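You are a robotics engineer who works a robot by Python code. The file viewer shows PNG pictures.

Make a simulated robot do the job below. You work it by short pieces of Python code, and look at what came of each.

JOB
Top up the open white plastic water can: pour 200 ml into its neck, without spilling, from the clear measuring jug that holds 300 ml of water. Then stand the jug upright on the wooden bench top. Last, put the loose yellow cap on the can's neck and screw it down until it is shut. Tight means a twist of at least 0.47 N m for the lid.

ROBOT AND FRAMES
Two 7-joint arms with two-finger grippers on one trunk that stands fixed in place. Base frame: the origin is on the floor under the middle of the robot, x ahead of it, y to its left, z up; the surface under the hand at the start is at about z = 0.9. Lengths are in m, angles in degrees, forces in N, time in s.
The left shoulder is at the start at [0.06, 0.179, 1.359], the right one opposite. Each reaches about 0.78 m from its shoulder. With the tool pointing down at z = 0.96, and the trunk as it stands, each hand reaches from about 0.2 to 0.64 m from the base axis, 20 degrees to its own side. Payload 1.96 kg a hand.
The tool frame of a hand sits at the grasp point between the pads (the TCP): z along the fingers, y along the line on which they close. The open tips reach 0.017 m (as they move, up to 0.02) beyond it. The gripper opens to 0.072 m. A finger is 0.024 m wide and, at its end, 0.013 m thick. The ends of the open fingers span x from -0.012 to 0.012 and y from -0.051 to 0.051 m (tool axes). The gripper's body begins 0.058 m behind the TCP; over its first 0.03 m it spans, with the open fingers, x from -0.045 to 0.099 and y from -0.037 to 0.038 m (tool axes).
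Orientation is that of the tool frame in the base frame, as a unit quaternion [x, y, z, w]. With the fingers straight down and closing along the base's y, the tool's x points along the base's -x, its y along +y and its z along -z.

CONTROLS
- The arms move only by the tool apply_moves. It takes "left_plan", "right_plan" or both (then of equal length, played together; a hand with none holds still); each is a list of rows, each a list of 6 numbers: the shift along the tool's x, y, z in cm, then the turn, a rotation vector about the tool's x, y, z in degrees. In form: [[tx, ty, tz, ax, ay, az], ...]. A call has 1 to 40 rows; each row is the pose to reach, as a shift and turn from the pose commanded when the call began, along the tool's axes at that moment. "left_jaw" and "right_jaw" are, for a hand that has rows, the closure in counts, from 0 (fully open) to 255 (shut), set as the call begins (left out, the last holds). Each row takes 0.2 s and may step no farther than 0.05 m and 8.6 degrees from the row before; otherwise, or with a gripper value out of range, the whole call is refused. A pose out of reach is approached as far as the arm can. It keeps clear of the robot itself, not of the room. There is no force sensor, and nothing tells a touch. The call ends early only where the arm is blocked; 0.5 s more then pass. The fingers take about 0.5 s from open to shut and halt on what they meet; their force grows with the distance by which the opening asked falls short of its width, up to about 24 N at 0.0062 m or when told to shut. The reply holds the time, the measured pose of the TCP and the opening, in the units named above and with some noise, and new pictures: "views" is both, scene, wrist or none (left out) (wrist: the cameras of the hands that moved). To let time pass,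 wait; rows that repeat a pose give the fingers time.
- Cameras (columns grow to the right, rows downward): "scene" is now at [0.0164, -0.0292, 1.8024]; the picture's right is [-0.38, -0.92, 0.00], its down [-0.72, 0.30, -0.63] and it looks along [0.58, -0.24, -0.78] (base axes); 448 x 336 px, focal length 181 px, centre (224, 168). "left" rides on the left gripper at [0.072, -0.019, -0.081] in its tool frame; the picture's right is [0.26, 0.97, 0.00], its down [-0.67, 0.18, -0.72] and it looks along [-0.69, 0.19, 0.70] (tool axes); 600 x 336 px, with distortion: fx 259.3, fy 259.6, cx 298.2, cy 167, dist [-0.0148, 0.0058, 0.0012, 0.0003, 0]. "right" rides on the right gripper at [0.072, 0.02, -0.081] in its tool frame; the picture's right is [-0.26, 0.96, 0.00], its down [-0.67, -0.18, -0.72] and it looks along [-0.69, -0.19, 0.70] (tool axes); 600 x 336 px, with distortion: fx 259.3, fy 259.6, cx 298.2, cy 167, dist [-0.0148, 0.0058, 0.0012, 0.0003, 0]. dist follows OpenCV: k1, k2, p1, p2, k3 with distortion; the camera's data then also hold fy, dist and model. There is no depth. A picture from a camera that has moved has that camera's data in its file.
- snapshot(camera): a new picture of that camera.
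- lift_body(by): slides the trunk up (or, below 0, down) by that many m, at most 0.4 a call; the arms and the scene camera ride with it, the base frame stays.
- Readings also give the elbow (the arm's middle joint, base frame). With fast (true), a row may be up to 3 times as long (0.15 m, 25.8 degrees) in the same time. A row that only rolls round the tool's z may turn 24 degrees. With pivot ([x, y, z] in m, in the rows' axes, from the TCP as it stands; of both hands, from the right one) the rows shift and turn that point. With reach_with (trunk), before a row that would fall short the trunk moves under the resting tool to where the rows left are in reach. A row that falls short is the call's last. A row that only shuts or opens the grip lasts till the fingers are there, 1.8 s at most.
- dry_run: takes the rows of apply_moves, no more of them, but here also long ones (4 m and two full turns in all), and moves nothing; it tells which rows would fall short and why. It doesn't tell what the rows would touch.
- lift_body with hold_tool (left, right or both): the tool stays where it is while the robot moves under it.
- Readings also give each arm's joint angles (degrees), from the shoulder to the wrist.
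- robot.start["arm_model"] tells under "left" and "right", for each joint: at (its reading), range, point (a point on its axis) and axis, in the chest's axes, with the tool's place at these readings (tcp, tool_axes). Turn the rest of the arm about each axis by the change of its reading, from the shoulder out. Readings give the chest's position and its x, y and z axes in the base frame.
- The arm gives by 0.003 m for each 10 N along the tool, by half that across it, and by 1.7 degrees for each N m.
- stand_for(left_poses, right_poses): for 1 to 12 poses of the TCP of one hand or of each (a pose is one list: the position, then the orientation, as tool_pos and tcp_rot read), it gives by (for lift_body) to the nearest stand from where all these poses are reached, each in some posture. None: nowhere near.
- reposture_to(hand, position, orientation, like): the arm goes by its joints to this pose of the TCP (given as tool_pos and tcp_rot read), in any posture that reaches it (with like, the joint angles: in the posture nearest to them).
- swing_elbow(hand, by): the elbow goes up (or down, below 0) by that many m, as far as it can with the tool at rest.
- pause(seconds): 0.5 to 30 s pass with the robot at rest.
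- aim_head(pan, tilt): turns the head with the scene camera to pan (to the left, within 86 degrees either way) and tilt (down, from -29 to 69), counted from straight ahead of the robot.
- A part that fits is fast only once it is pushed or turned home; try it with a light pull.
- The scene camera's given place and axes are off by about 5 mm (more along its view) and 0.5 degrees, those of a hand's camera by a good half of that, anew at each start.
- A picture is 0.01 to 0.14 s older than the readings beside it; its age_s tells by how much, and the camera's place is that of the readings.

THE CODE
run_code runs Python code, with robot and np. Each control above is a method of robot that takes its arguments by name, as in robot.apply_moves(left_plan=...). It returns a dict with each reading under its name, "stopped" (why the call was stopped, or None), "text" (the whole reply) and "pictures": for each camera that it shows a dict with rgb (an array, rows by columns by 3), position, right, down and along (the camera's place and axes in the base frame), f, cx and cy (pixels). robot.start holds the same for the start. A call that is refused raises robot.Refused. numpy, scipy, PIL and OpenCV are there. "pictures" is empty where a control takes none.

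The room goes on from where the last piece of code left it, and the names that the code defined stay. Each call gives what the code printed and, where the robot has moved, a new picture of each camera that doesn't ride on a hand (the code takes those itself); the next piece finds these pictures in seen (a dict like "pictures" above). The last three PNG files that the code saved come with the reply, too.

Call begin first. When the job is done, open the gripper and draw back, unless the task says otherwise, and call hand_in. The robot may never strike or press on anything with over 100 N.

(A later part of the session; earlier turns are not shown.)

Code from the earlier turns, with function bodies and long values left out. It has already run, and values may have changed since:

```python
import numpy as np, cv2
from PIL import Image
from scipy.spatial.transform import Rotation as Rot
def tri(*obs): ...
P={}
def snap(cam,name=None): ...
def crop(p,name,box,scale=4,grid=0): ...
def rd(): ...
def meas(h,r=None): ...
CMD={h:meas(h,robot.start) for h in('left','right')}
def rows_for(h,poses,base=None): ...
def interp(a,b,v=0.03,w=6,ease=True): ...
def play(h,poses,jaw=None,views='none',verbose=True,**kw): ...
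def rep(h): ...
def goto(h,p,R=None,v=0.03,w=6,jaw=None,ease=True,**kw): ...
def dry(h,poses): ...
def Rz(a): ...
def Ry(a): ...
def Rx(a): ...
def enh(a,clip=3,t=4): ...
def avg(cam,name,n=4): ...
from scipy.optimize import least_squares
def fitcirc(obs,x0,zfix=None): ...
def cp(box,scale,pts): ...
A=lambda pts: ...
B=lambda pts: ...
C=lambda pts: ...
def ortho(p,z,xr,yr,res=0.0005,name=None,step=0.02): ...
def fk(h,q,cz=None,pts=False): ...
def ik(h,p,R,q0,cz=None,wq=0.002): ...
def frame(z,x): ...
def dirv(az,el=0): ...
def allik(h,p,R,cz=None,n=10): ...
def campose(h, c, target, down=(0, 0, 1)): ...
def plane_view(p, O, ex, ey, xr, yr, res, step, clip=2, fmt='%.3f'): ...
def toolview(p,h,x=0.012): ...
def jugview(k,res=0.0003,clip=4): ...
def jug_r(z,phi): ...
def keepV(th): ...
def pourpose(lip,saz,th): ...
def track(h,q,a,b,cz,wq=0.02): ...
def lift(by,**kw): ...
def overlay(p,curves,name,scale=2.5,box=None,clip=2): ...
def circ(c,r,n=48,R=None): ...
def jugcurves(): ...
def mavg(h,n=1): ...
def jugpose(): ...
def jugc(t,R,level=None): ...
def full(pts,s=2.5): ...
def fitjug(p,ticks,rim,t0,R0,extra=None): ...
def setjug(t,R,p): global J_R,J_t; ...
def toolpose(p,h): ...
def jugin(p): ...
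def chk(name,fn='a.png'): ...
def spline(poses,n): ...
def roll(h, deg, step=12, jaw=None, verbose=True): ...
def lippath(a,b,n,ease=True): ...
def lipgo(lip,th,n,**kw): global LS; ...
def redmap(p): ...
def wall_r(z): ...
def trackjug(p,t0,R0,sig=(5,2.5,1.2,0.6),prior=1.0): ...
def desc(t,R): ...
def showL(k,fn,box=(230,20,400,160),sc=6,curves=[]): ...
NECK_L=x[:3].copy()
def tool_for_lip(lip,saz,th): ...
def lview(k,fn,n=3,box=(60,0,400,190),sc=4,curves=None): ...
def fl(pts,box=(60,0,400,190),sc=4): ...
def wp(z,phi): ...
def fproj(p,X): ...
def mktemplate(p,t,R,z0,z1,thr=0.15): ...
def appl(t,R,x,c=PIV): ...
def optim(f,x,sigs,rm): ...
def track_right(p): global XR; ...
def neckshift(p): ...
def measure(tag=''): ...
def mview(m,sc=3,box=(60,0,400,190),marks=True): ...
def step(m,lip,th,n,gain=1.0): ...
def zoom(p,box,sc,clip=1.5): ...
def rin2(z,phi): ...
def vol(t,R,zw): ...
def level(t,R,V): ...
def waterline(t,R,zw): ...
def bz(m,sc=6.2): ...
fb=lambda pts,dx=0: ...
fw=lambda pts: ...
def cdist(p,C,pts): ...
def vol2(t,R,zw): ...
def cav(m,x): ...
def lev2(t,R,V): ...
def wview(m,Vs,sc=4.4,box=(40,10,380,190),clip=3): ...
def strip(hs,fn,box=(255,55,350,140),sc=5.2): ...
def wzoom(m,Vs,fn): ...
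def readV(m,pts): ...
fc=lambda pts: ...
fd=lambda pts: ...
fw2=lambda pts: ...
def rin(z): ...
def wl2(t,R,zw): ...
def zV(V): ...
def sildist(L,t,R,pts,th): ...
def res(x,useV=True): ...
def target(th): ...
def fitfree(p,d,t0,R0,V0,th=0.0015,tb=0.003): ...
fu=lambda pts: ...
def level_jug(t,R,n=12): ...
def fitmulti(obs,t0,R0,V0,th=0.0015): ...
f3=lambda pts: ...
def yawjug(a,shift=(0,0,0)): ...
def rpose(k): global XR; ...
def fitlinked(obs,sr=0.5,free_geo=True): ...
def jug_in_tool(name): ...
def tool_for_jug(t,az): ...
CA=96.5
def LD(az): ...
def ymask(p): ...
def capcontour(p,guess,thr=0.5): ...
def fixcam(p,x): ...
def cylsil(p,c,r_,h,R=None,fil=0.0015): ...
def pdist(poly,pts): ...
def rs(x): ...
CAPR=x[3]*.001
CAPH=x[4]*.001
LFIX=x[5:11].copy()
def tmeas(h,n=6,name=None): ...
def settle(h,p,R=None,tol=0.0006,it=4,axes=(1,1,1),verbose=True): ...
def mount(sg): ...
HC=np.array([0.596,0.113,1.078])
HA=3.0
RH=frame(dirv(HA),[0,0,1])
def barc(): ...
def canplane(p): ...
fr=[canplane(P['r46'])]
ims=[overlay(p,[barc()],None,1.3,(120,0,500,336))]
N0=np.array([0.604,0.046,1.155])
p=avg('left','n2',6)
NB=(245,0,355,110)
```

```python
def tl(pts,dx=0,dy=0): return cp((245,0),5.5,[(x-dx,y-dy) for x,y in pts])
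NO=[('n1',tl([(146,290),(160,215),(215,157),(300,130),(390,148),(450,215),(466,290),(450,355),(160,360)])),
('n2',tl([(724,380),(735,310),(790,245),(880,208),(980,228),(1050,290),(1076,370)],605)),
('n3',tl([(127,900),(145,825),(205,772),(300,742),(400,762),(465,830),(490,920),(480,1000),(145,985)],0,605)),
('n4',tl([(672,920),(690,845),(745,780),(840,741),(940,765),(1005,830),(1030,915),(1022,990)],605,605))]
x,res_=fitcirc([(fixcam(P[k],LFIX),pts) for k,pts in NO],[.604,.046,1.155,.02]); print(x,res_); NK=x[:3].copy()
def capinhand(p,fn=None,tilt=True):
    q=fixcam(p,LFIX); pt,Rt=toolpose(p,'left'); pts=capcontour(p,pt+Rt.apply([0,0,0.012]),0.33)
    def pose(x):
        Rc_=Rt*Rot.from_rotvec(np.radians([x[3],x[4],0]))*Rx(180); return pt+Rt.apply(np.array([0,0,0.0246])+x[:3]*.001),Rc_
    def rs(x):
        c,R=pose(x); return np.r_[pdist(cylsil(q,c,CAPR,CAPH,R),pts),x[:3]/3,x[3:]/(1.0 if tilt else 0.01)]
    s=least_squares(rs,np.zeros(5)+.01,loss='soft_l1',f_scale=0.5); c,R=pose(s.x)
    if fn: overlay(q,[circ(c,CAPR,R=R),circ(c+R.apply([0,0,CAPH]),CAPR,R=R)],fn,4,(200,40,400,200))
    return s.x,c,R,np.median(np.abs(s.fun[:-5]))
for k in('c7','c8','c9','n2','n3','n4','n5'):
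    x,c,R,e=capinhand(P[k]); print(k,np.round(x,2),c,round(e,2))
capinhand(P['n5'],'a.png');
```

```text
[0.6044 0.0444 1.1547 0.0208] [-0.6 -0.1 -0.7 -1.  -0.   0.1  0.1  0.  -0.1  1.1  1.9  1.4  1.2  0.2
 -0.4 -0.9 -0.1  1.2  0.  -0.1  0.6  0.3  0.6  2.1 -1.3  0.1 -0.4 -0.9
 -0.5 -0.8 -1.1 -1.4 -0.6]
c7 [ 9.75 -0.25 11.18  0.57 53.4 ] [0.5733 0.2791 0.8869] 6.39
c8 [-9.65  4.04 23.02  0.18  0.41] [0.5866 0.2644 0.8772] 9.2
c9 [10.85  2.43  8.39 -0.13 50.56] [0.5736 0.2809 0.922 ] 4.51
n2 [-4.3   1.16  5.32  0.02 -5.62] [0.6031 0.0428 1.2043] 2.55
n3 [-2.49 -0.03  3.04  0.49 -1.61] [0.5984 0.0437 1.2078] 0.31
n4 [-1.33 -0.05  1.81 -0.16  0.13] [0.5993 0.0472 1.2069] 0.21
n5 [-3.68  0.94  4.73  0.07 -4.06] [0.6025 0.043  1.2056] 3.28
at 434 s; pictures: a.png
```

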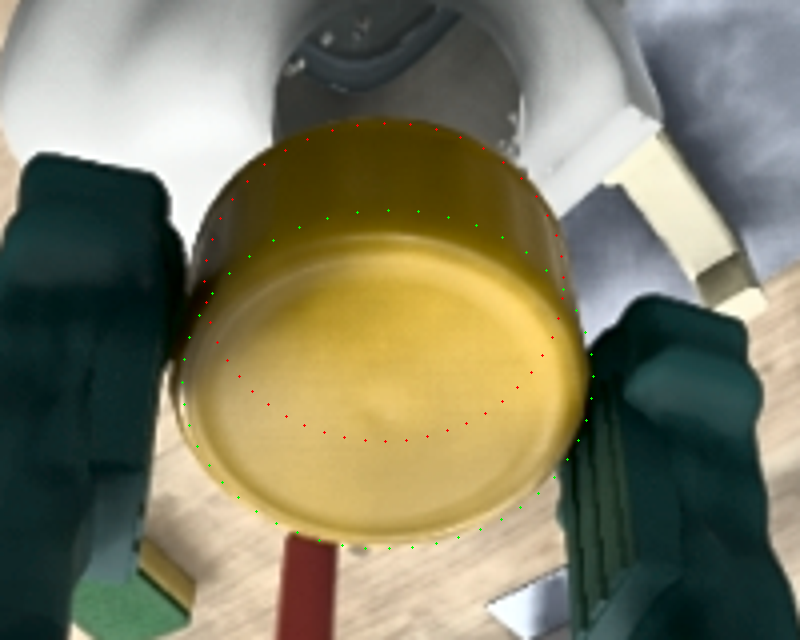

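```python
goto('left',np.r_[CMD['left'][0][:2]+[0.002,-0.002],1.20],v=0.008)
pm,Rm=settle('left',np.r_[NK[:2],1.198],tol=0.0005,it=6)
def lstat(tag='',n=3,name='tmp'):
    pm,Rm=tmeas('left',n,name); e=(Rm*CMD['left'][1].inv()).as_rotvec(degrees=True)
    print(tag,'cmd z %.4f'%CMD['left'][0][2],'capbottom z %.4f'%(pm[2]-0.0246),'xy-neck',np.round((pm[:2]-NK[:2])*1000,1),'lag',np.round((pm-CMD['left'][0])*1000,1),'rot',np.round(e,2),'q7',rd()['left_joint angles'][6],'w',rd()['left_width'],rd()['right_width']); return pm,Rm
pm,Rm=lstat(); ims=[overlay(P['tmp'],[],None,2.4,(200,20,400,200))]
for i in range(4):
    corr=np.r_[(NK[:2]-pm[:2])*0.5,0] if pm[2]-0.0246>1.168 else np.zeros(3)
    play('left',[(CMD['left'][0]+corr+[0,0,-0.002],CMD['left'][1])]*2,verbose=False); pm,Rm=lstat()
ims.append(overlay(P['tmp'],[],None,2.4,(200,20,400,200))); Image.fromarray(np.hstack(ims)).save('a.png')
```

```text
left t 436.0 pos [0.6037 0.0432 1.1992] err mm [-2.3 -0.8 -0.8] rot err [-0.2   0.11 -0.03] w 0.0474 q [7.5, 68.4, 66.8, 43.1, 121.3, -90.8, 156.4] elb [0.3186, 0.1822, 1.3651] chest z 1.2791
settled [0.6041 0.0446 1.1979] [-0.3  0.2 -0.1] tilt [-0.0014 -0.0005 -1.    ]
 cmd z 1.1997 capbottom z 1.1733 xy-neck [-0.3  0.2] lag [-4.  -0.2 -1.7] rot [-0.03  0.08  0.06] q7 156.2 w 0.0474 0.0195
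 cmd z 1.1977 capbottom z 1.1709 xy-neck [-0.5  0.1] lag [-4.3 -0.3 -2.2] rot [-0.01  0.06  0.08] q7 156.2 w 0.0474 0.0195
 cmd z 1.1957 capbottom z 1.1698 xy-neck [0.4 0.2] lag [-3.7 -0.1 -1.3] rot [-0.1   0.11  0.15] q7 155.9 w 0.0474 0.0195
 cmd z 1.1937 capbottom z 1.1688 xy-neck [ 1.2 -1. ] lag [-2.7 -1.2 -0.3] rot [0.04 0.18 0.27] q7 156.0 w 0.0474 0.0195
 cmd z 1.1917 capbottom z 1.1657 xy-neck [0.5 0.1] lag [-2.8 -0.6 -1.4] rot [0.13 0.14 0.23] q7 156.3 w 0.0474 0.0195
at 443 s; pictures: scene, a.png
```

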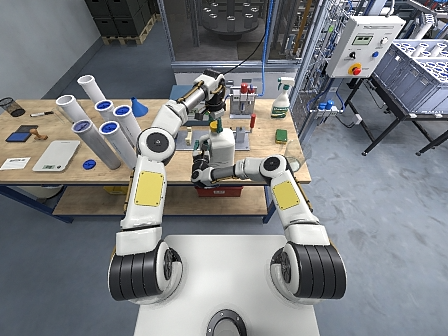

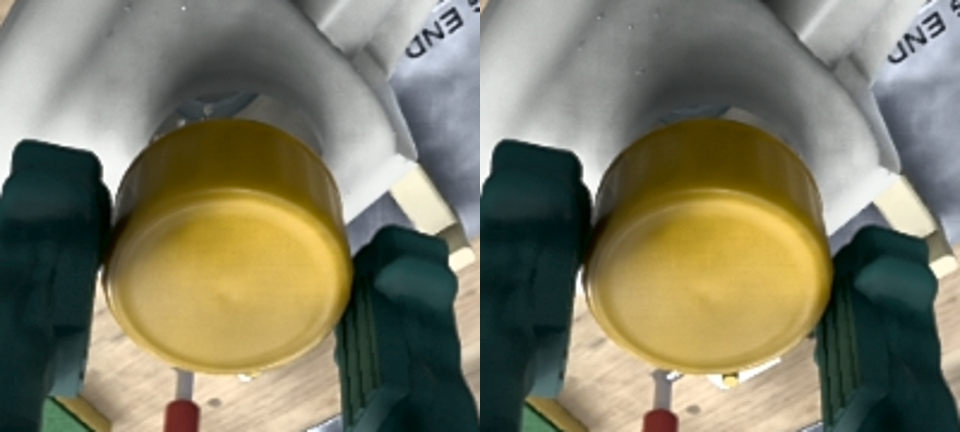

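```python
for i in range(9):
    play('left',[(CMD['left'][0]+[0,0,-0.0018],CMD['left'][1])]*2,verbose=False); pm,Rm=lstat()
    if pm[2]-CMD['left'][0][2]>0.0012: break
p=avg('left','n6',4); a=overlay(p,[],None,3.5,(200,20,400,200))
p=avg('right','h6',3); b=overlay(p,[barc()],None,630/336,(120,0,500,336))
Image.fromarray(np.hstack([a,b[:630]])).save('a.png')
```

```text
cmd z 1.1899 capbottom z 1.1643 xy-neck [ 0.6 -0.8] lag [-2.7 -1.4 -0.9] rot [0.01 0.17 0.23] q7 156.1 w 0.0474 0.0195
 cmd z 1.1881 capbottom z 1.1624 xy-neck [ 1.6 -0.8] lag [-1.7 -1.5 -1. ] rot [0.05 0.03 0.2 ] q7 156.4 w 0.0474 0.0195
 cmd z 1.1863 capbottom z 1.1614 xy-neck [ 1.8 -0.6] lag [-1.5 -1.3 -0.3] rot [0.04 0.25 0.14] q7 156.1 w 0.0474 0.0195
 cmd z 1.1845 capbottom z 1.1595 xy-neck [0.7 0.2] lag [-2.6 -0.5 -0.4] rot [0.02 0.08 0.14] q7 156.5 w 0.0474 0.0195
 cmd z 1.1827 capbottom z 1.1574 xy-neck [0.1 0.2] lag [-3.1 -0.5 -0.6] rot [-0.12  0.17  0.06] q7 156.7 w 0.0474 0.0195
 cmd z 1.1809 capbottom z 1.1555 xy-neck [-0.8 -0.8] lag [-4.1 -1.4 -0.8] rot [-0.08  0.05  0.15] q7 157.2 w 0.0474 0.0195
 cmd z 1.1791 capbottom z 1.1547 xy-neck [0.7 0.1] lag [-2.6 -0.6  0.2] rot [-0.16  0.13  0.15] q7 156.9 w 0.0474 0.0195
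 cmd z 1.1773 capbottom z 1.1524 xy-neck [0.2 0.7] lag [-3.1  0.  -0.3] rot [-0.03  0.03  0.11] q7 157.1 w 0.0474 0.0195
 cmd z 1.1755 capbottom z 1.1523 xy-neck [0.1 0.6] lag [-3.2 -0.   1.5] rot [-0.   -0.04  0.14] q7 157.1 w 0.0474 0.0195
at 448 s; pictures: scene, a.png
```

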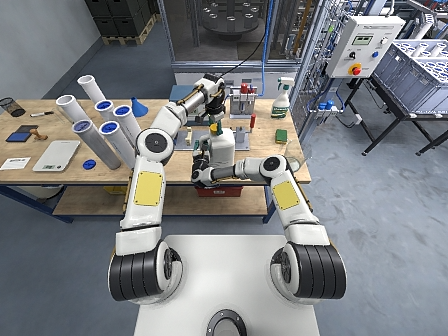

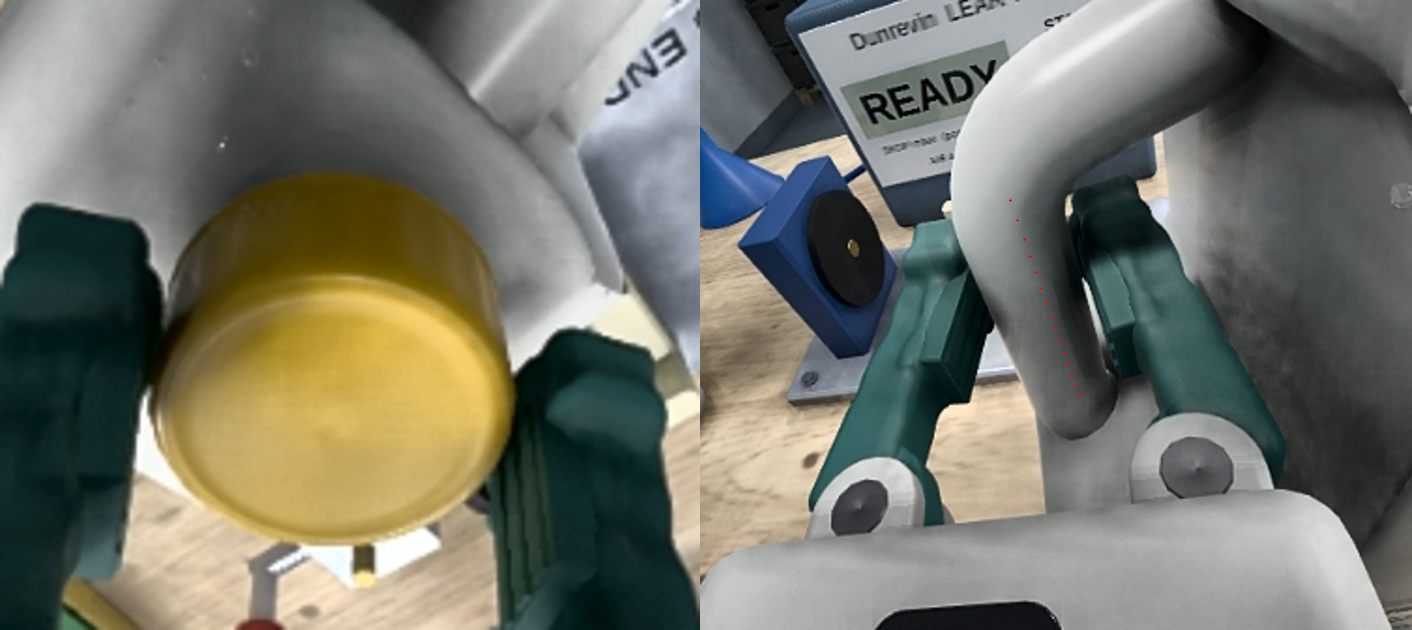

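```python
play('left',[(CMD['left'][0]+[0,0,-0.0008],CMD['left'][1])]*2,verbose=False); pm,Rm=lstat('seat')
TURN=0; LOG=[]
def turn(d,step=6,lagz=0.0016):
    global TURN,pm,Rm
    p0,R0=CMD['left']; n=int(np.ceil(abs(d)/step))
    dz=np.clip((pm[2]-lagz)-p0[2],-0.0015,0.0005) if lagz is not None else 0
    r=play('left',[(p0+[0,0,dz*i/n],R0*Rz(d*i/n)) for i in range(1,n+1)],verbose=False); TURN+=d
    pm,Rm=lstat('%4d'%TURN); e=(Rm*CMD['left'][1].inv()).as_rotvec(degrees=True)
    pr_,Rr_=tmeas('right',2,'hr'); LOG.append((TURN,pm[2]-0.0246,e[2],pr_))
    print('      right shift mm',np.round((pr_-PR0)*1000,1),'rot',np.round((Rr_*RR0.inv()).as_rotvec(degrees=True),2)); return r,e
PR0,RR0=tmeas('right',4,'h7')
for i in range(6):
    r,e=turn(30)
    if r['stopped'] or e[2]>0.7: break
a=overlay(P['tmp'],[],None,3.5,(200,20,400,200)); b=overlay(P['hr'],[barc()],None,630/336,(120,0,500,336))
Image.fromarray(np.hstack([a,b[:630]])).save('a.png')
```

```text
seat cmd z 1.1747 capbottom z 1.1523 xy-neck [0.1 0.6] lag [-3.2 -0.   2.2] rot [-0.05 -0.07  0.11] q7 157.0 w 0.0474 0.0195
  30 cmd z 1.1752 capbottom z 1.1523 xy-neck [0.7 0.5] lag [-2.6 -0.2  1.8] rot [-0.06 -0.12  0.22] q7 127.4 w 0.0474 0.0195
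      right shift mm [-0. -0. -0.] rot [ 0.01  0.01 -0.02]
  60 cmd z 1.1753 capbottom z 1.1519 xy-neck [-0.1  0.8] lag [-3.4  0.1  1.2] rot [ 0.12 -0.06  0.42] q7 97.8 w 0.0474 0.0195
      right shift mm [-0. -0. -0.] rot [ 0.01  0.03 -0.03]
  90 cmd z 1.1749 capbottom z 1.1518 xy-neck [ 0.9 -0.1] lag [-2.4 -0.8  1.5] rot [ 0.1  -0.34  0.42] q7 68.6 w 0.0474 0.0195
      right shift mm [ 1.1  0.1 -0.5] rot [ 0.01 -0.05 -0.17]
 120 cmd z 1.1748 capbottom z 1.1514 xy-neck [-0.7 -0.2] lag [-3.9 -0.9  1.2] rot [-0.   -0.34  0.3 ] q7 38.8 w 0.0474 0.0195
      right shift mm [ 1.1  0.  -0.5] rot [ 0.01 -0.04 -0.19]
 150 cmd z 1.1744 capbottom z 1.1505 xy-neck [-0.6  0.2] lag [-3.9 -0.5  0.7] rot [-0.05 -0.39  0.6 ] q7 9.4 w 0.0474 0.0195
      right shift mm [ 1.2 -0.  -0.5] rot [-0.   -0.02 -0.23]
 180 cmd z 1.1735 capbottom z 1.1508 xy-neck [ 0.8 -1.7] lag [-2.5 -2.4  1.9] rot [-0.19 -0.31  0.22] q7 -21.0 w 0.0474 0.0195
      right shift mm [ 1.1  0.4 -0.2] rot [0.11 0.17 0.01]
at 457 s; pictures: scene, a.png
```

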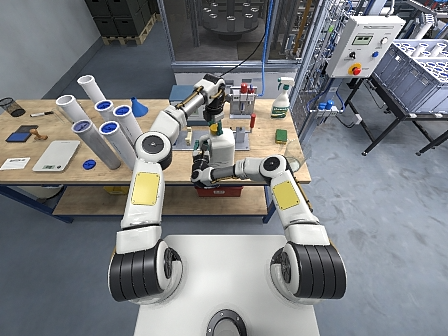

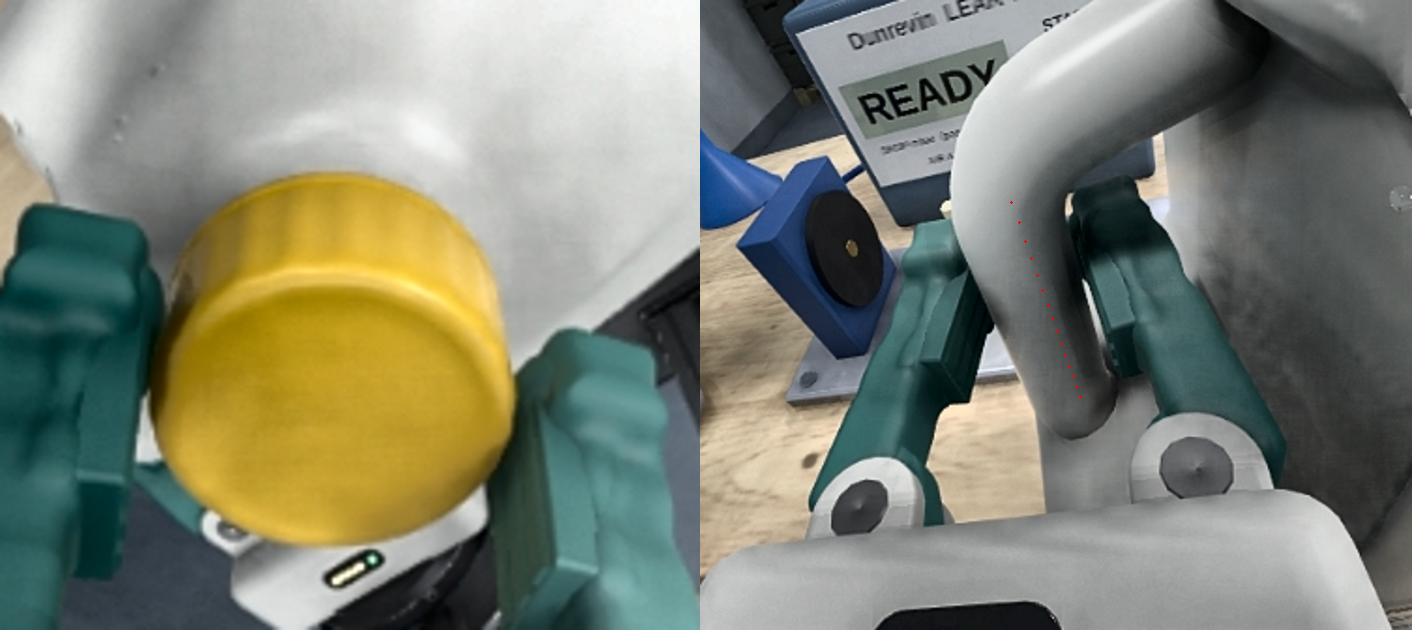

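```python
for i in range(7):
    r,e=turn(20,5)
    if r['stopped'] or e[2]>1.1 or rd()['left_joint angles'][6]<-150: break
a=overlay(P['tmp'],[],None,3.5,(200,20,400,200)); b=overlay(P['hr'],[barc()],None,630/336,(120,0,500,336))
Image.fromarray(np.hstack([a,b[:630]])).save('a.png')
```

```text
200 cmd z 1.1738 capbottom z 1.1487 xy-neck [ 0.2 -0.6] lag [-3.1 -1.3 -0.5] rot [-0.19 -0.15  0.19] q7 -40.9 w 0.0474 0.0195
      right shift mm [ 1.1  0.5 -0.2] rot [0.11 0.17 0.04]
 220 cmd z 1.1723 capbottom z 1.1500 xy-neck [ 1.1 -1.8] lag [-2.2 -2.4  2.2] rot [-0.39 -0.12  0.56] q7 -60.5 w 0.0474 0.0195
      right shift mm [ 1.1  0.4 -0.3] rot [0.11 0.15 0.06]
 240 cmd z 1.1728 capbottom z 1.1498 xy-neck [-0.3 -0.9] lag [-3.6 -1.5  1.6] rot [-0.3  -0.04  0.39] q7 -80.3 w 0.0474 0.0195
      right shift mm [ 1.   0.4 -0.2] rot [0.11 0.14 0.07]
 260 cmd z 1.1728 capbottom z 1.1491 xy-neck [ 0.4 -1.1] lag [-2.9 -1.8  0.8] rot [-0.3   0.15  1.17] q7 -99.9 w 0.0474 0.0195
      right shift mm [ 1.5 -0.4 -0.5] rot [ 0.14  0.02 -0.33]
at 461 s; pictures: scene, a.png
```

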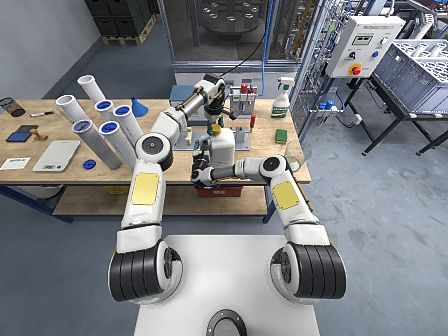

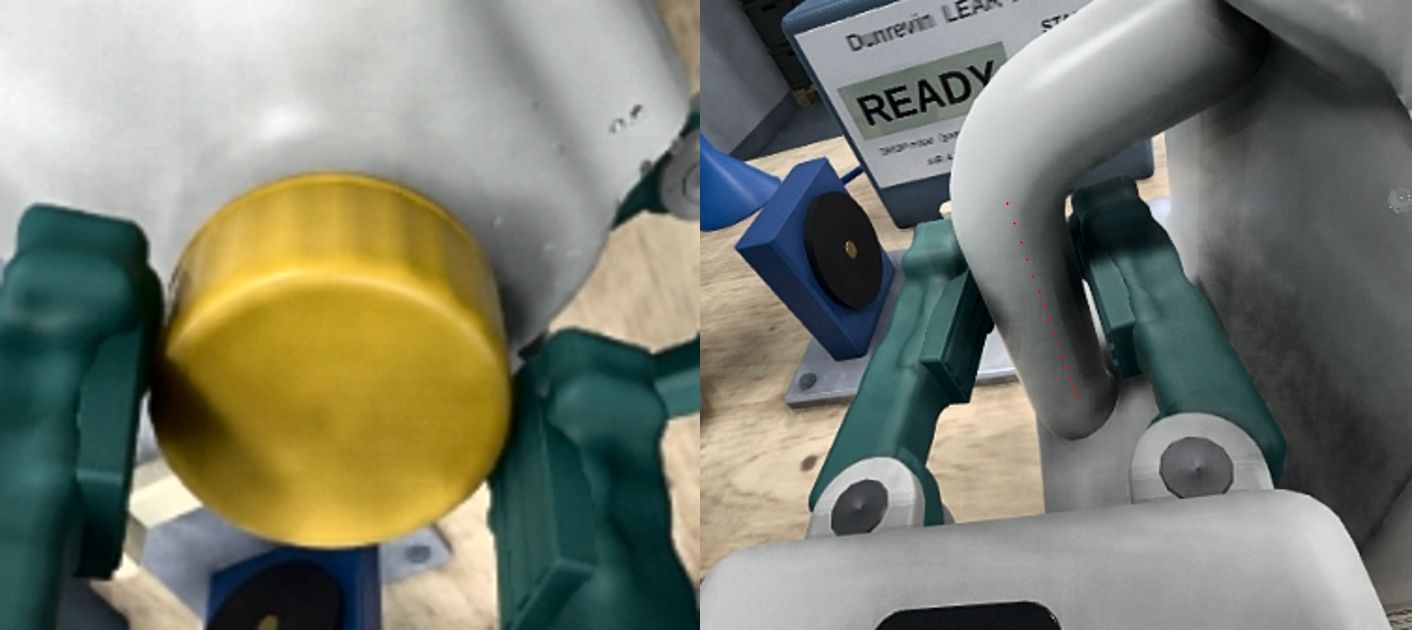

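```python
ims=[]
for i in range(5):
    r,e=turn(5,2.5,None)
    print('      reading rot',np.round((meas('left')[1]*CMD['left'][1].inv()).as_rotvec(degrees=True),2))
    if i in(0,4): ims+= [overlay(P['tmp'],[],None,2.2,(200,20,400,200)),overlay(P['hr'],[barc()],None,396/336,(150,0,450,336))[:396]]
    if r['stopped'] or e[2]>2.2: break
Image.fromarray(np.hstack([i[:395] for i in ims])).save('a.png')
```

```text
265 cmd z 1.1728 capbottom z 1.1484 xy-neck [-0.7 -1.9] lag [-4.  -2.6  0.2] rot [-0.16  0.2   1.24] q7 -104.6 w 0.047 0.0192
      right shift mm [ 1.9 -0.5 -0.5] rot [ 0.14 -0.01 -0.36]
      reading rot [0.07 0.15 1.11]
 270 cmd z 1.1728 capbottom z 1.1495 xy-neck [-1.2 -1. ] lag [-4.5 -1.7  1.3] rot [-0.14  0.43  1.48] q7 -109.3 w 0.047 0.0192
      right shift mm [ 2.1 -0.6 -0.5] rot [ 0.14 -0.02 -0.42]
      reading rot [0.01 0.36 1.36]
 275 cmd z 1.1728 capbottom z 1.1490 xy-neck [-1.  -1.1] lag [-4.3 -1.8  0.7] rot [-0.12  0.48  1.45] q7 -114.2 w 0.0465 0.0192
      right shift mm [ 1.7  0.2 -1.7] rot [ 0.1   0.01 -0.37]
      reading rot [-0.06  0.22  1.43]
 280 cmd z 1.1728 capbottom z 1.1496 xy-neck [-1.6 -1.2] lag [-4.9 -1.9  1.3] rot [-0.03  0.42  2.01] q7 -118.6 w 0.0465 0.0192
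      right shift mm [ 2.3  0.3 -1.7] rot [ 0.11 -0.   -0.46]
      reading rot [0.06 0.25 2.07]
 285 cmd z 1.1728 capbottom z 1.1482 xy-neck [-0.9 -2. ] lag [-4.2 -2.6  0. ] rot [-0.01  0.24  2.11] q7 -123.2 w 0.0465 0.0192
      right shift mm [ 4.8 -0.4 -1.8] rot [ 0.03 -0.04 -0.54]
      reading rot [-0.02  0.11  2.01]
at 465 s; pictures: scene, a.png
```

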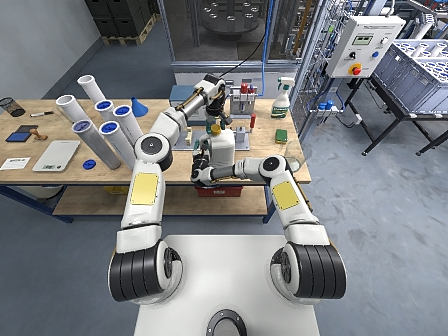

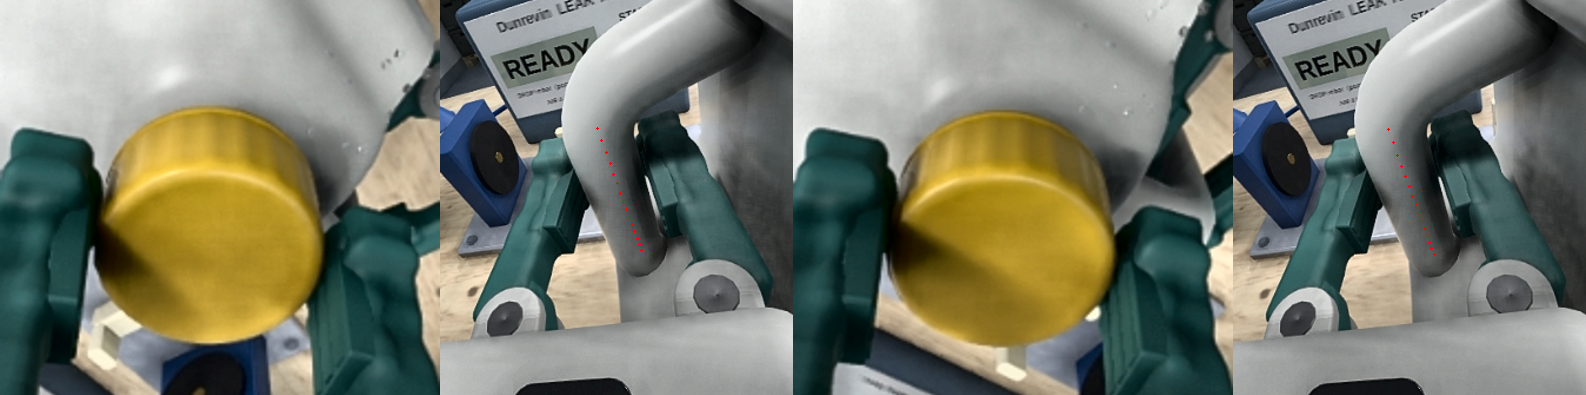

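```python
r,e=turn(-2.5,1.25,None)
play('left',[CMD['left']]*3,jaw=70)
play('left',[CMD['left']]*3,jaw=0)
p=avg('left','n7',4); a=overlay(p,[],None,3.5,(180,0,420,200))
goto('left',CMD['left'][0]+[0,0,0.06],v=0.012)
p=avg('left','n8',6); b=overlay(p,[],None,3.5,(180,0,420,200))
Image.fromarray(np.hstack([a,b])).save('a.png')
pr_,Rr_=tmeas('right',2,'hr'); print(np.round((pr_-PR0)*1000,1))
```

```text
282 cmd z 1.1728 capbottom z 1.1487 xy-neck [-0.9 -2. ] lag [-4.2 -2.6  0.5] rot [-0.07  0.33  0.36] q7 -122.6 w 0.0465 0.0192
      right shift mm [ 3.2 -0.9 -1.5] rot [0.03 0.03 0.16]
left t 466.8 pos [0.6057 0.042  1.1711] err mm [-2.  -3.1 -1.7] rot err [ 0.09  0.13 -0.01] w 0.0526 q [10.3, 77.0, 81.9, 45.4, 104.9, -93.5, -122.9] elb [0.324, 0.1925, 1.3364] chest z 1.279
left t 467.8 pos [0.6059 0.0421 1.1711] err mm [-1.8 -3.  -1.7] rot err [-0.04  0.22 -0.01] w 0.0714 q [10.1, 77.0, 81.9, 45.1, 104.9, -93.6, -123.0] elb [0.3259, 0.1906, 1.3356] chest z 1.279
left t 470.7 pos [0.6054 0.0435 1.2345] err mm [-2.3 -1.6  1.7] rot err [-0.04  0.22 -0.01] w 0.0714 q [5.2, 72.2, 83.0, 34.8, 105.9, -100.7, -127.5] elb [0.3218, 0.1641, 1.3591] chest z 1.279
[ 1.4 -1.1 -1.1]
at 471 s; pictures: scene, a.png
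```

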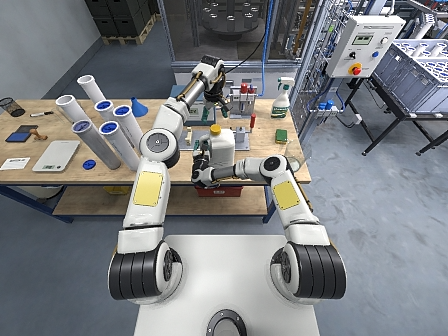

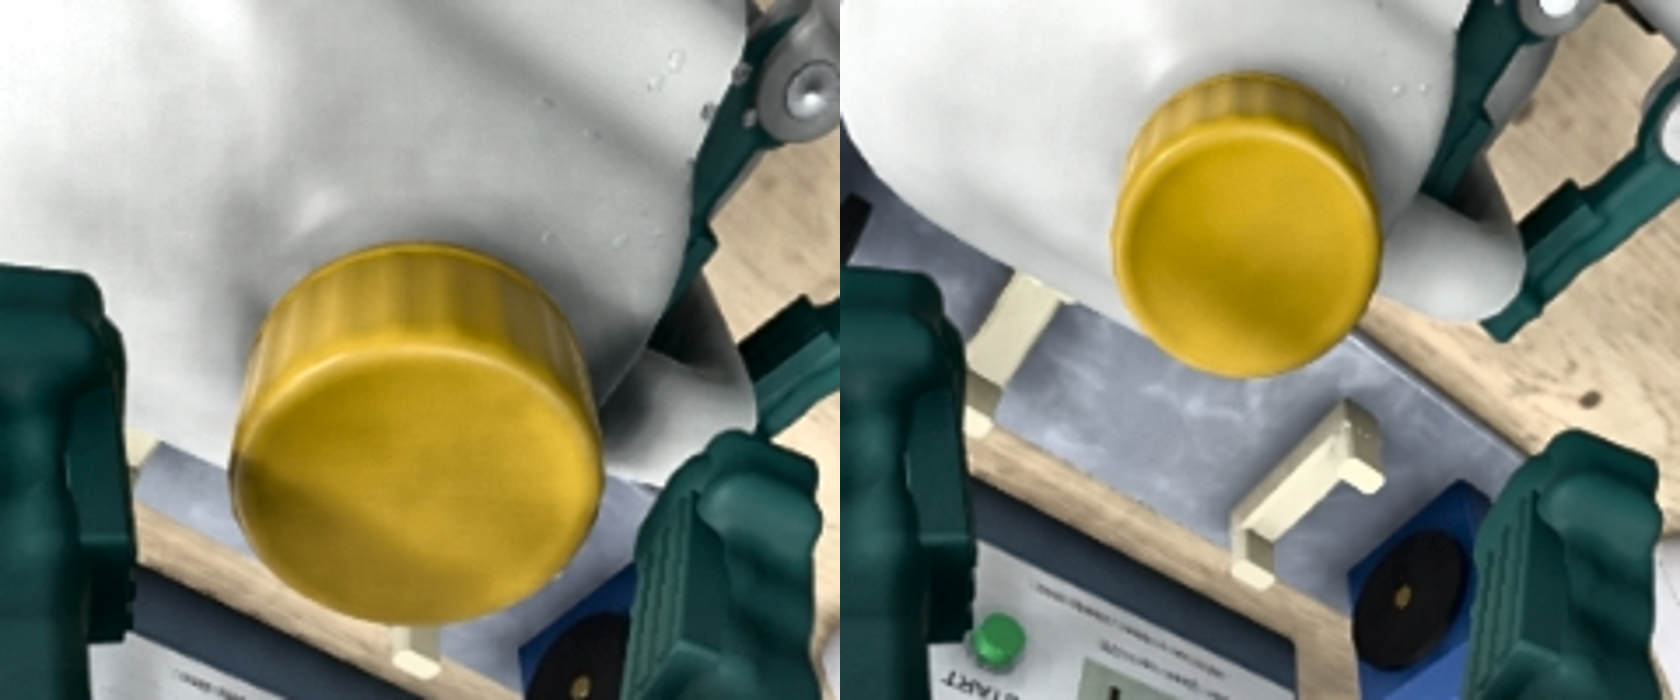

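```python
r=play('right',[CMD['right']]*3,jaw=160)
r=play('right',[CMD['right']]*3,jaw=120)
rep('right')
p=robot.snapshot(camera='right')['pictures']['right']
from PIL import Image
Image.fromarray(p['rgb']).resize((1200,672)).save('r_open.png')
print(CMD['right'])
```

```text
right t 471.8 pos [0.5926 0.1123 1.0783] err mm [-0.4  0.5  1.3] rot err [0.16 0.25 0.24] w 0.0268 q [2.2, 94.2, 59.3, 82.6, -6.3, -80.2, 121.7] elb [0.3311, -0.1588, 1.2433] chest z 1.2783
right t 473.0 pos [0.5931 0.1108 1.0771] err mm [ 0.1 -1.   0.1] rot err [ 0.09 -0.16  0.16] w 0.0376 q [2.1, 94.3, 59.0, 82.4, -6.8, -80.4, 121.9] elb [0.3294, -0.1579, 1.24] chest z 1.2783
right t 473.0 pos [0.5931 0.1108 1.0771] err mm [ 0.1 -1.   0.1] rot err [ 0.09 -0.16  0.16] w 0.0376 q [2.1, 94.3, 59.0, 82.4, -6.8, -80.4, 121.9] elb [0.3294, -0.1579, 1.24] chest z 1.2783
(array([0.593 , 0.1118, 1.077 ]), Rotation.from_matrix(array([[-0.    ,  0.0523,  0.9986],
                            [-0.    , -0.9986,  0.0523],
                            [ 1.    ,  0.    ,  0.    ]])))
at 473 s; pictures: scene, r_open.png
```

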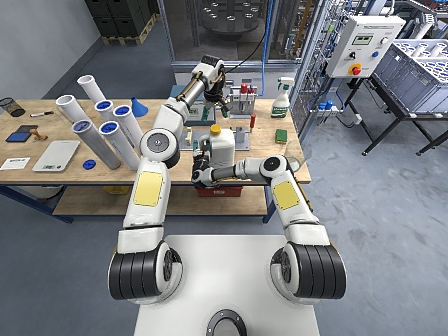

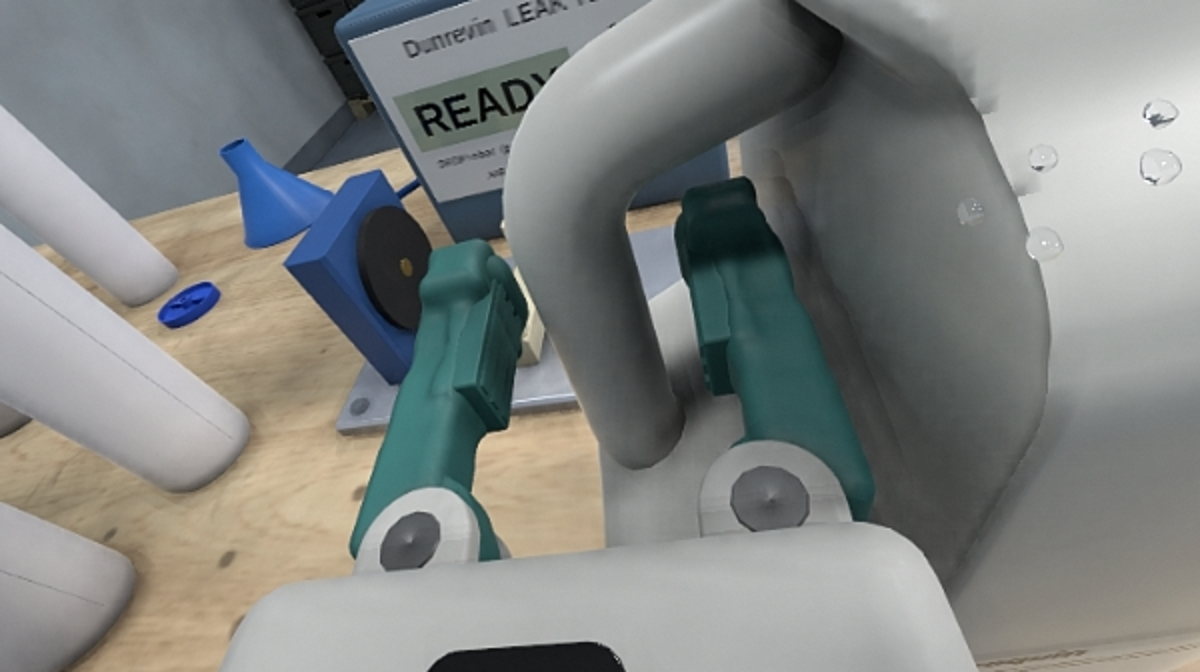

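```python
r=goto('right',HC-0.05*dirv(HA)+np.array([0,-0.001,0]),RH,v=0.008)
p=robot.snapshot(camera='right')['pictures']['right']
Image.fromarray(p['rgb']).resize((1200,672)).save('r_back1.png')
r=goto('right',HC-0.11*dirv(HA),RH,v=0.012)
p=robot.snapshot(camera='right')['pictures']['right']
Image.fromarray(p['rgb']).resize((1200,672)).save('r_back2.png')
```

```text
right t 475.3 pos [0.5449 0.1107 1.0793] err mm [-1.2  1.3  1.3] rot err [ 0.09 -0.16 -0.  ] w 0.0376 q [3.5, 92.9, 57.9, 93.2, -6.3, -89.3, 121.9] elb [0.328, -0.1666, 1.2482] chest z 1.2804
right t 477.2 pos [0.4855 0.1074 1.0805] err mm [-0.7  0.2  2.5] rot err [ 0.09 -0.16  0.16] w 0.0376 q [4.1, 93.3, 57.4, 104.4, -7.1, -100.1, 121.1] elb [0.3297, -0.1682, 1.2451] chest z 1.2804
at 477 s; pictures: scene, r_back1.png, r_back2.png
```

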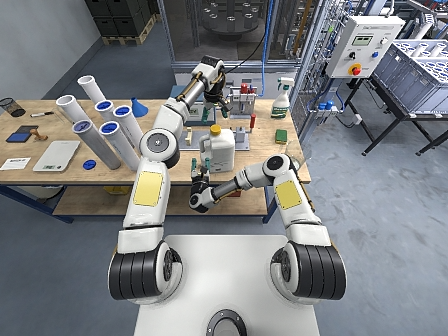

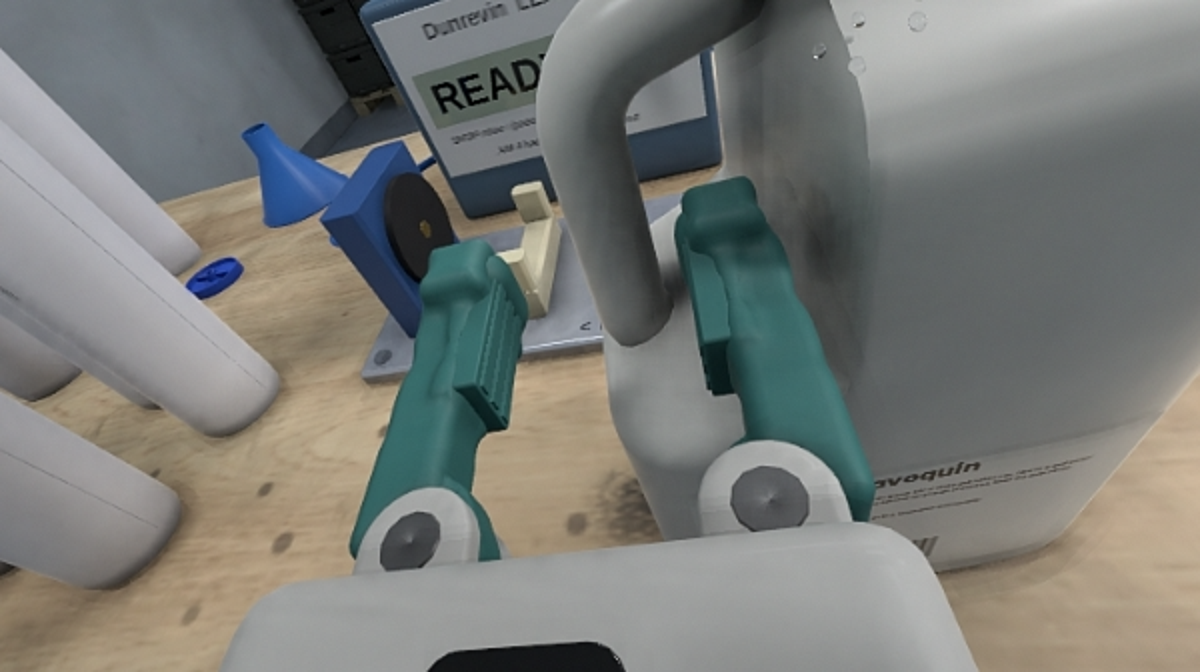

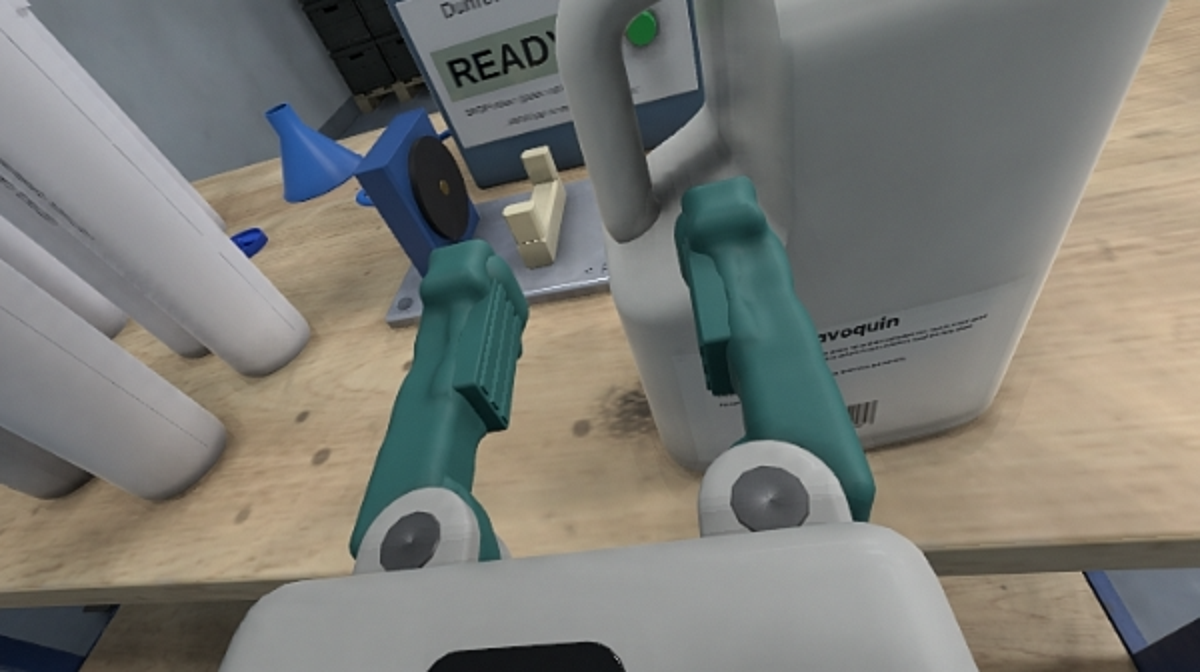

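```python
RL=CMD['left'][1]
print(CMD['left'][0])
try:
    print(dry('left',[(np.array([0.59,0.06,1.28]),RL),(np.array([0.50,0.22,1.30]),RL)]))
except Exception as e: print('dry',e)
try:
    print(dry('right',[(np.array([0.47,0.08,1.12]),RH),(np.array([0.47,-0.02,1.20]),RH)]))
except Exception as e: print('dry',e)
```

```text
[0.6077 0.0451 1.2328]
every row is in reach
{'stopped': None, 'text': 'every row is in reach', 'every row is in reach': '', 'pictures': {}}
every row is in reach
{'stopped': None, 'text': 'every row is in reach', 'every row is in reach': '', 'pictures': {}}
at 477 s; pictures: scene
```

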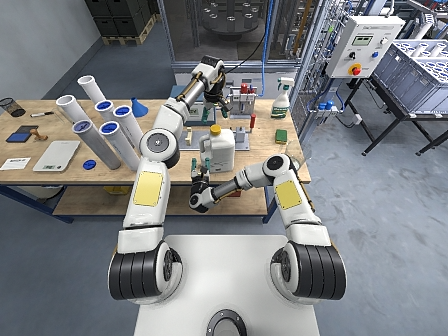

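```python
r=goto('left',np.array([0.59,0.06,1.28]),RL,v=0.02)
pl=robot.snapshot(camera='left')['pictures']['left']
Image.fromarray(pl['rgb']).resize((1200,672)).save('l_fin.png')
r=goto('left',np.array([0.50,0.22,1.30]),RL,v=0.03)
r=goto('right',np.array([0.47,0.08,1.12]),RH,v=0.02)
r=goto('right',np.array([0.47,-0.02,1.20]),RH,v=0.025,jaw=0)
p=robot.snapshot(camera='right')['pictures']['right']
Image.fromarray(p['rgb']).resize((1200,672)).save('r_fin.png')
```

```text
left t 479.1 pos [0.5878 0.0587 1.2801] err mm [-2.2 -1.3  0.1] rot err [-0.04  0.22 -0.01] w 0.0714 q [9.7, 67.3, 85.5, 39.8, 108.2, -104.6, -126.0] elb [0.3099, 0.1873, 1.3843] chest z 1.2804
left t 482.1 pos [0.4977 0.2176 1.3001] err mm [-2.3 -2.4  0.1] rot err [-0.04  0.22 -0.01] w 0.0714 q [55.1, 62.3, 99.6, 82.3, 116.8, -102.1, -125.1] elb [0.2244, 0.3547, 1.4093] chest z 1.2779
right t 483.4 pos [0.4696 0.0804 1.1209] err mm [-0.4  0.4  0.9] rot err [0.08 0.   0.16] w 0.0376 q [11.3, 87.4, 60.1, 116.8, -5.1, -103.0, 118.5] elb [0.3316, -0.2027, 1.275] chest z 1.2779
right t 485.3 pos [ 0.4686 -0.0201  1.2012] err mm [-1.4 -0.1  1.2] rot err [-0.09  0.16  0.16] w 0.0715 q [36.6, 72.0, 68.0, 138.4, -1.1, -95.3, 118.0] elb [0.2872, -0.3073, 1.3508] chest z 1.2786
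at 485 s; pictures: scene, l_fin.png, r_fin.png
```

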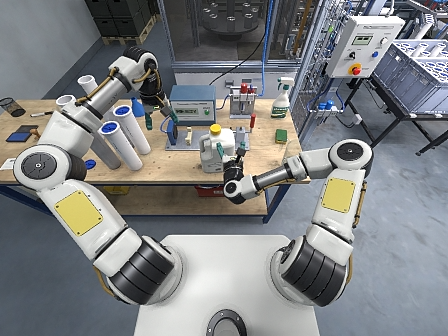

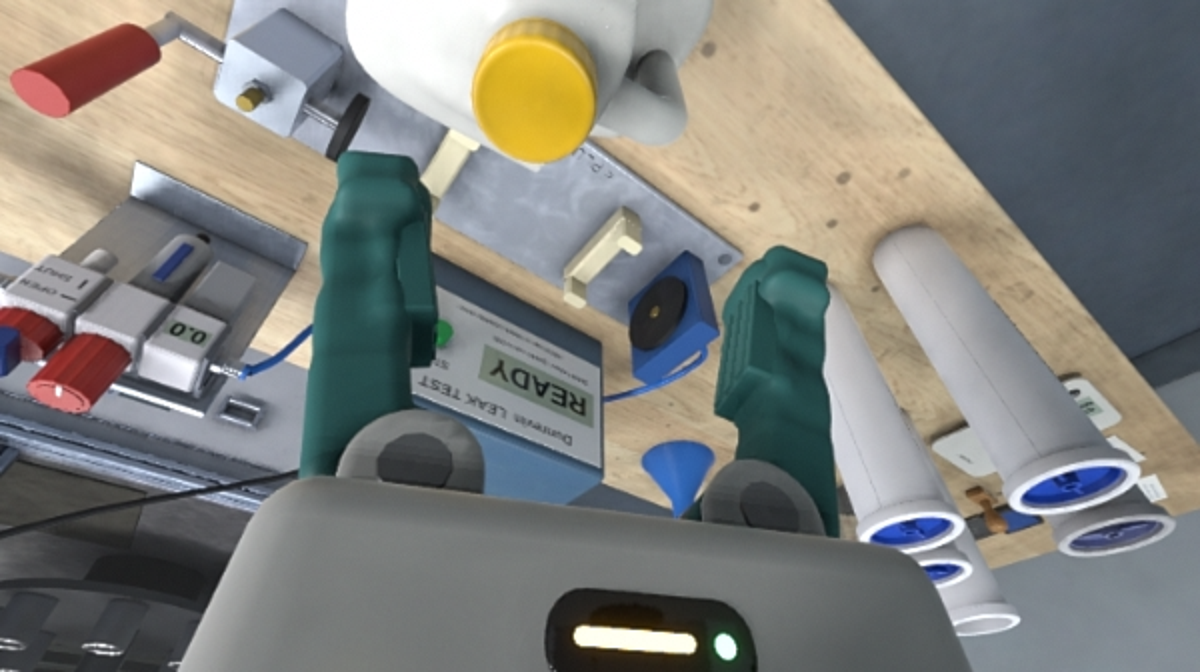

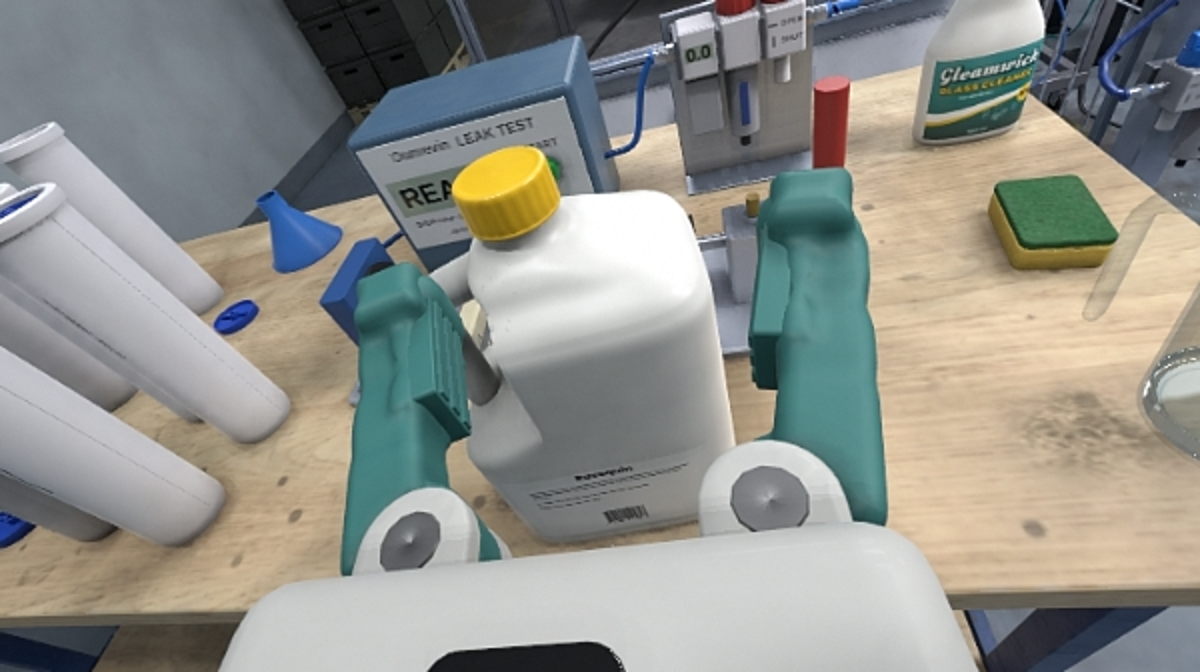

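```python
r=goto('right',np.array([0.45,-0.18,1.20]),RH,v=0.03)
robot.pause(seconds=2)
p=robot.snapshot(camera='right')['pictures']['right']
Image.fromarray(p['rgb']).resize((1200,672)).save('r_fin2.png')
s=robot.snapshot(camera='scene')['pictures']['scene']
s0=robot.start['pictures']['scene']
print(s['position'],s0['position'],s['along'],s0['along'])
a=Image.fromarray(s0['rgb']).crop((0,50,340,230)).resize((1360,720),Image.LANCZOS)
b=Image.fromarray(s['rgb']).crop((0,50,340,230)).resize((1360,720),Image.LANCZOS)
a.save('s0.png'); b.save('s1.png')
```

```text
right t 486.8 pos [ 0.4606 -0.0948  1.201 ] err mm [10.6 85.2  1. ] rot err [-0.08  0.08  0.32] w 0.0715 q [54.3, 65.2, 65.6, 147.0, -8.3, -86.6, 123.8] elb [0.2318, -0.3598, 1.3792] chest z 1.2776
[0.0173 0.0004 1.7162] [ 0.0164 -0.0292  1.8024] [ 0.5706 -0.0002 -0.8212] [ 0.5798 -0.2412 -0.7782]
at 489 s; pictures: scene, r_fin2.png, s0.png, s1.png
```

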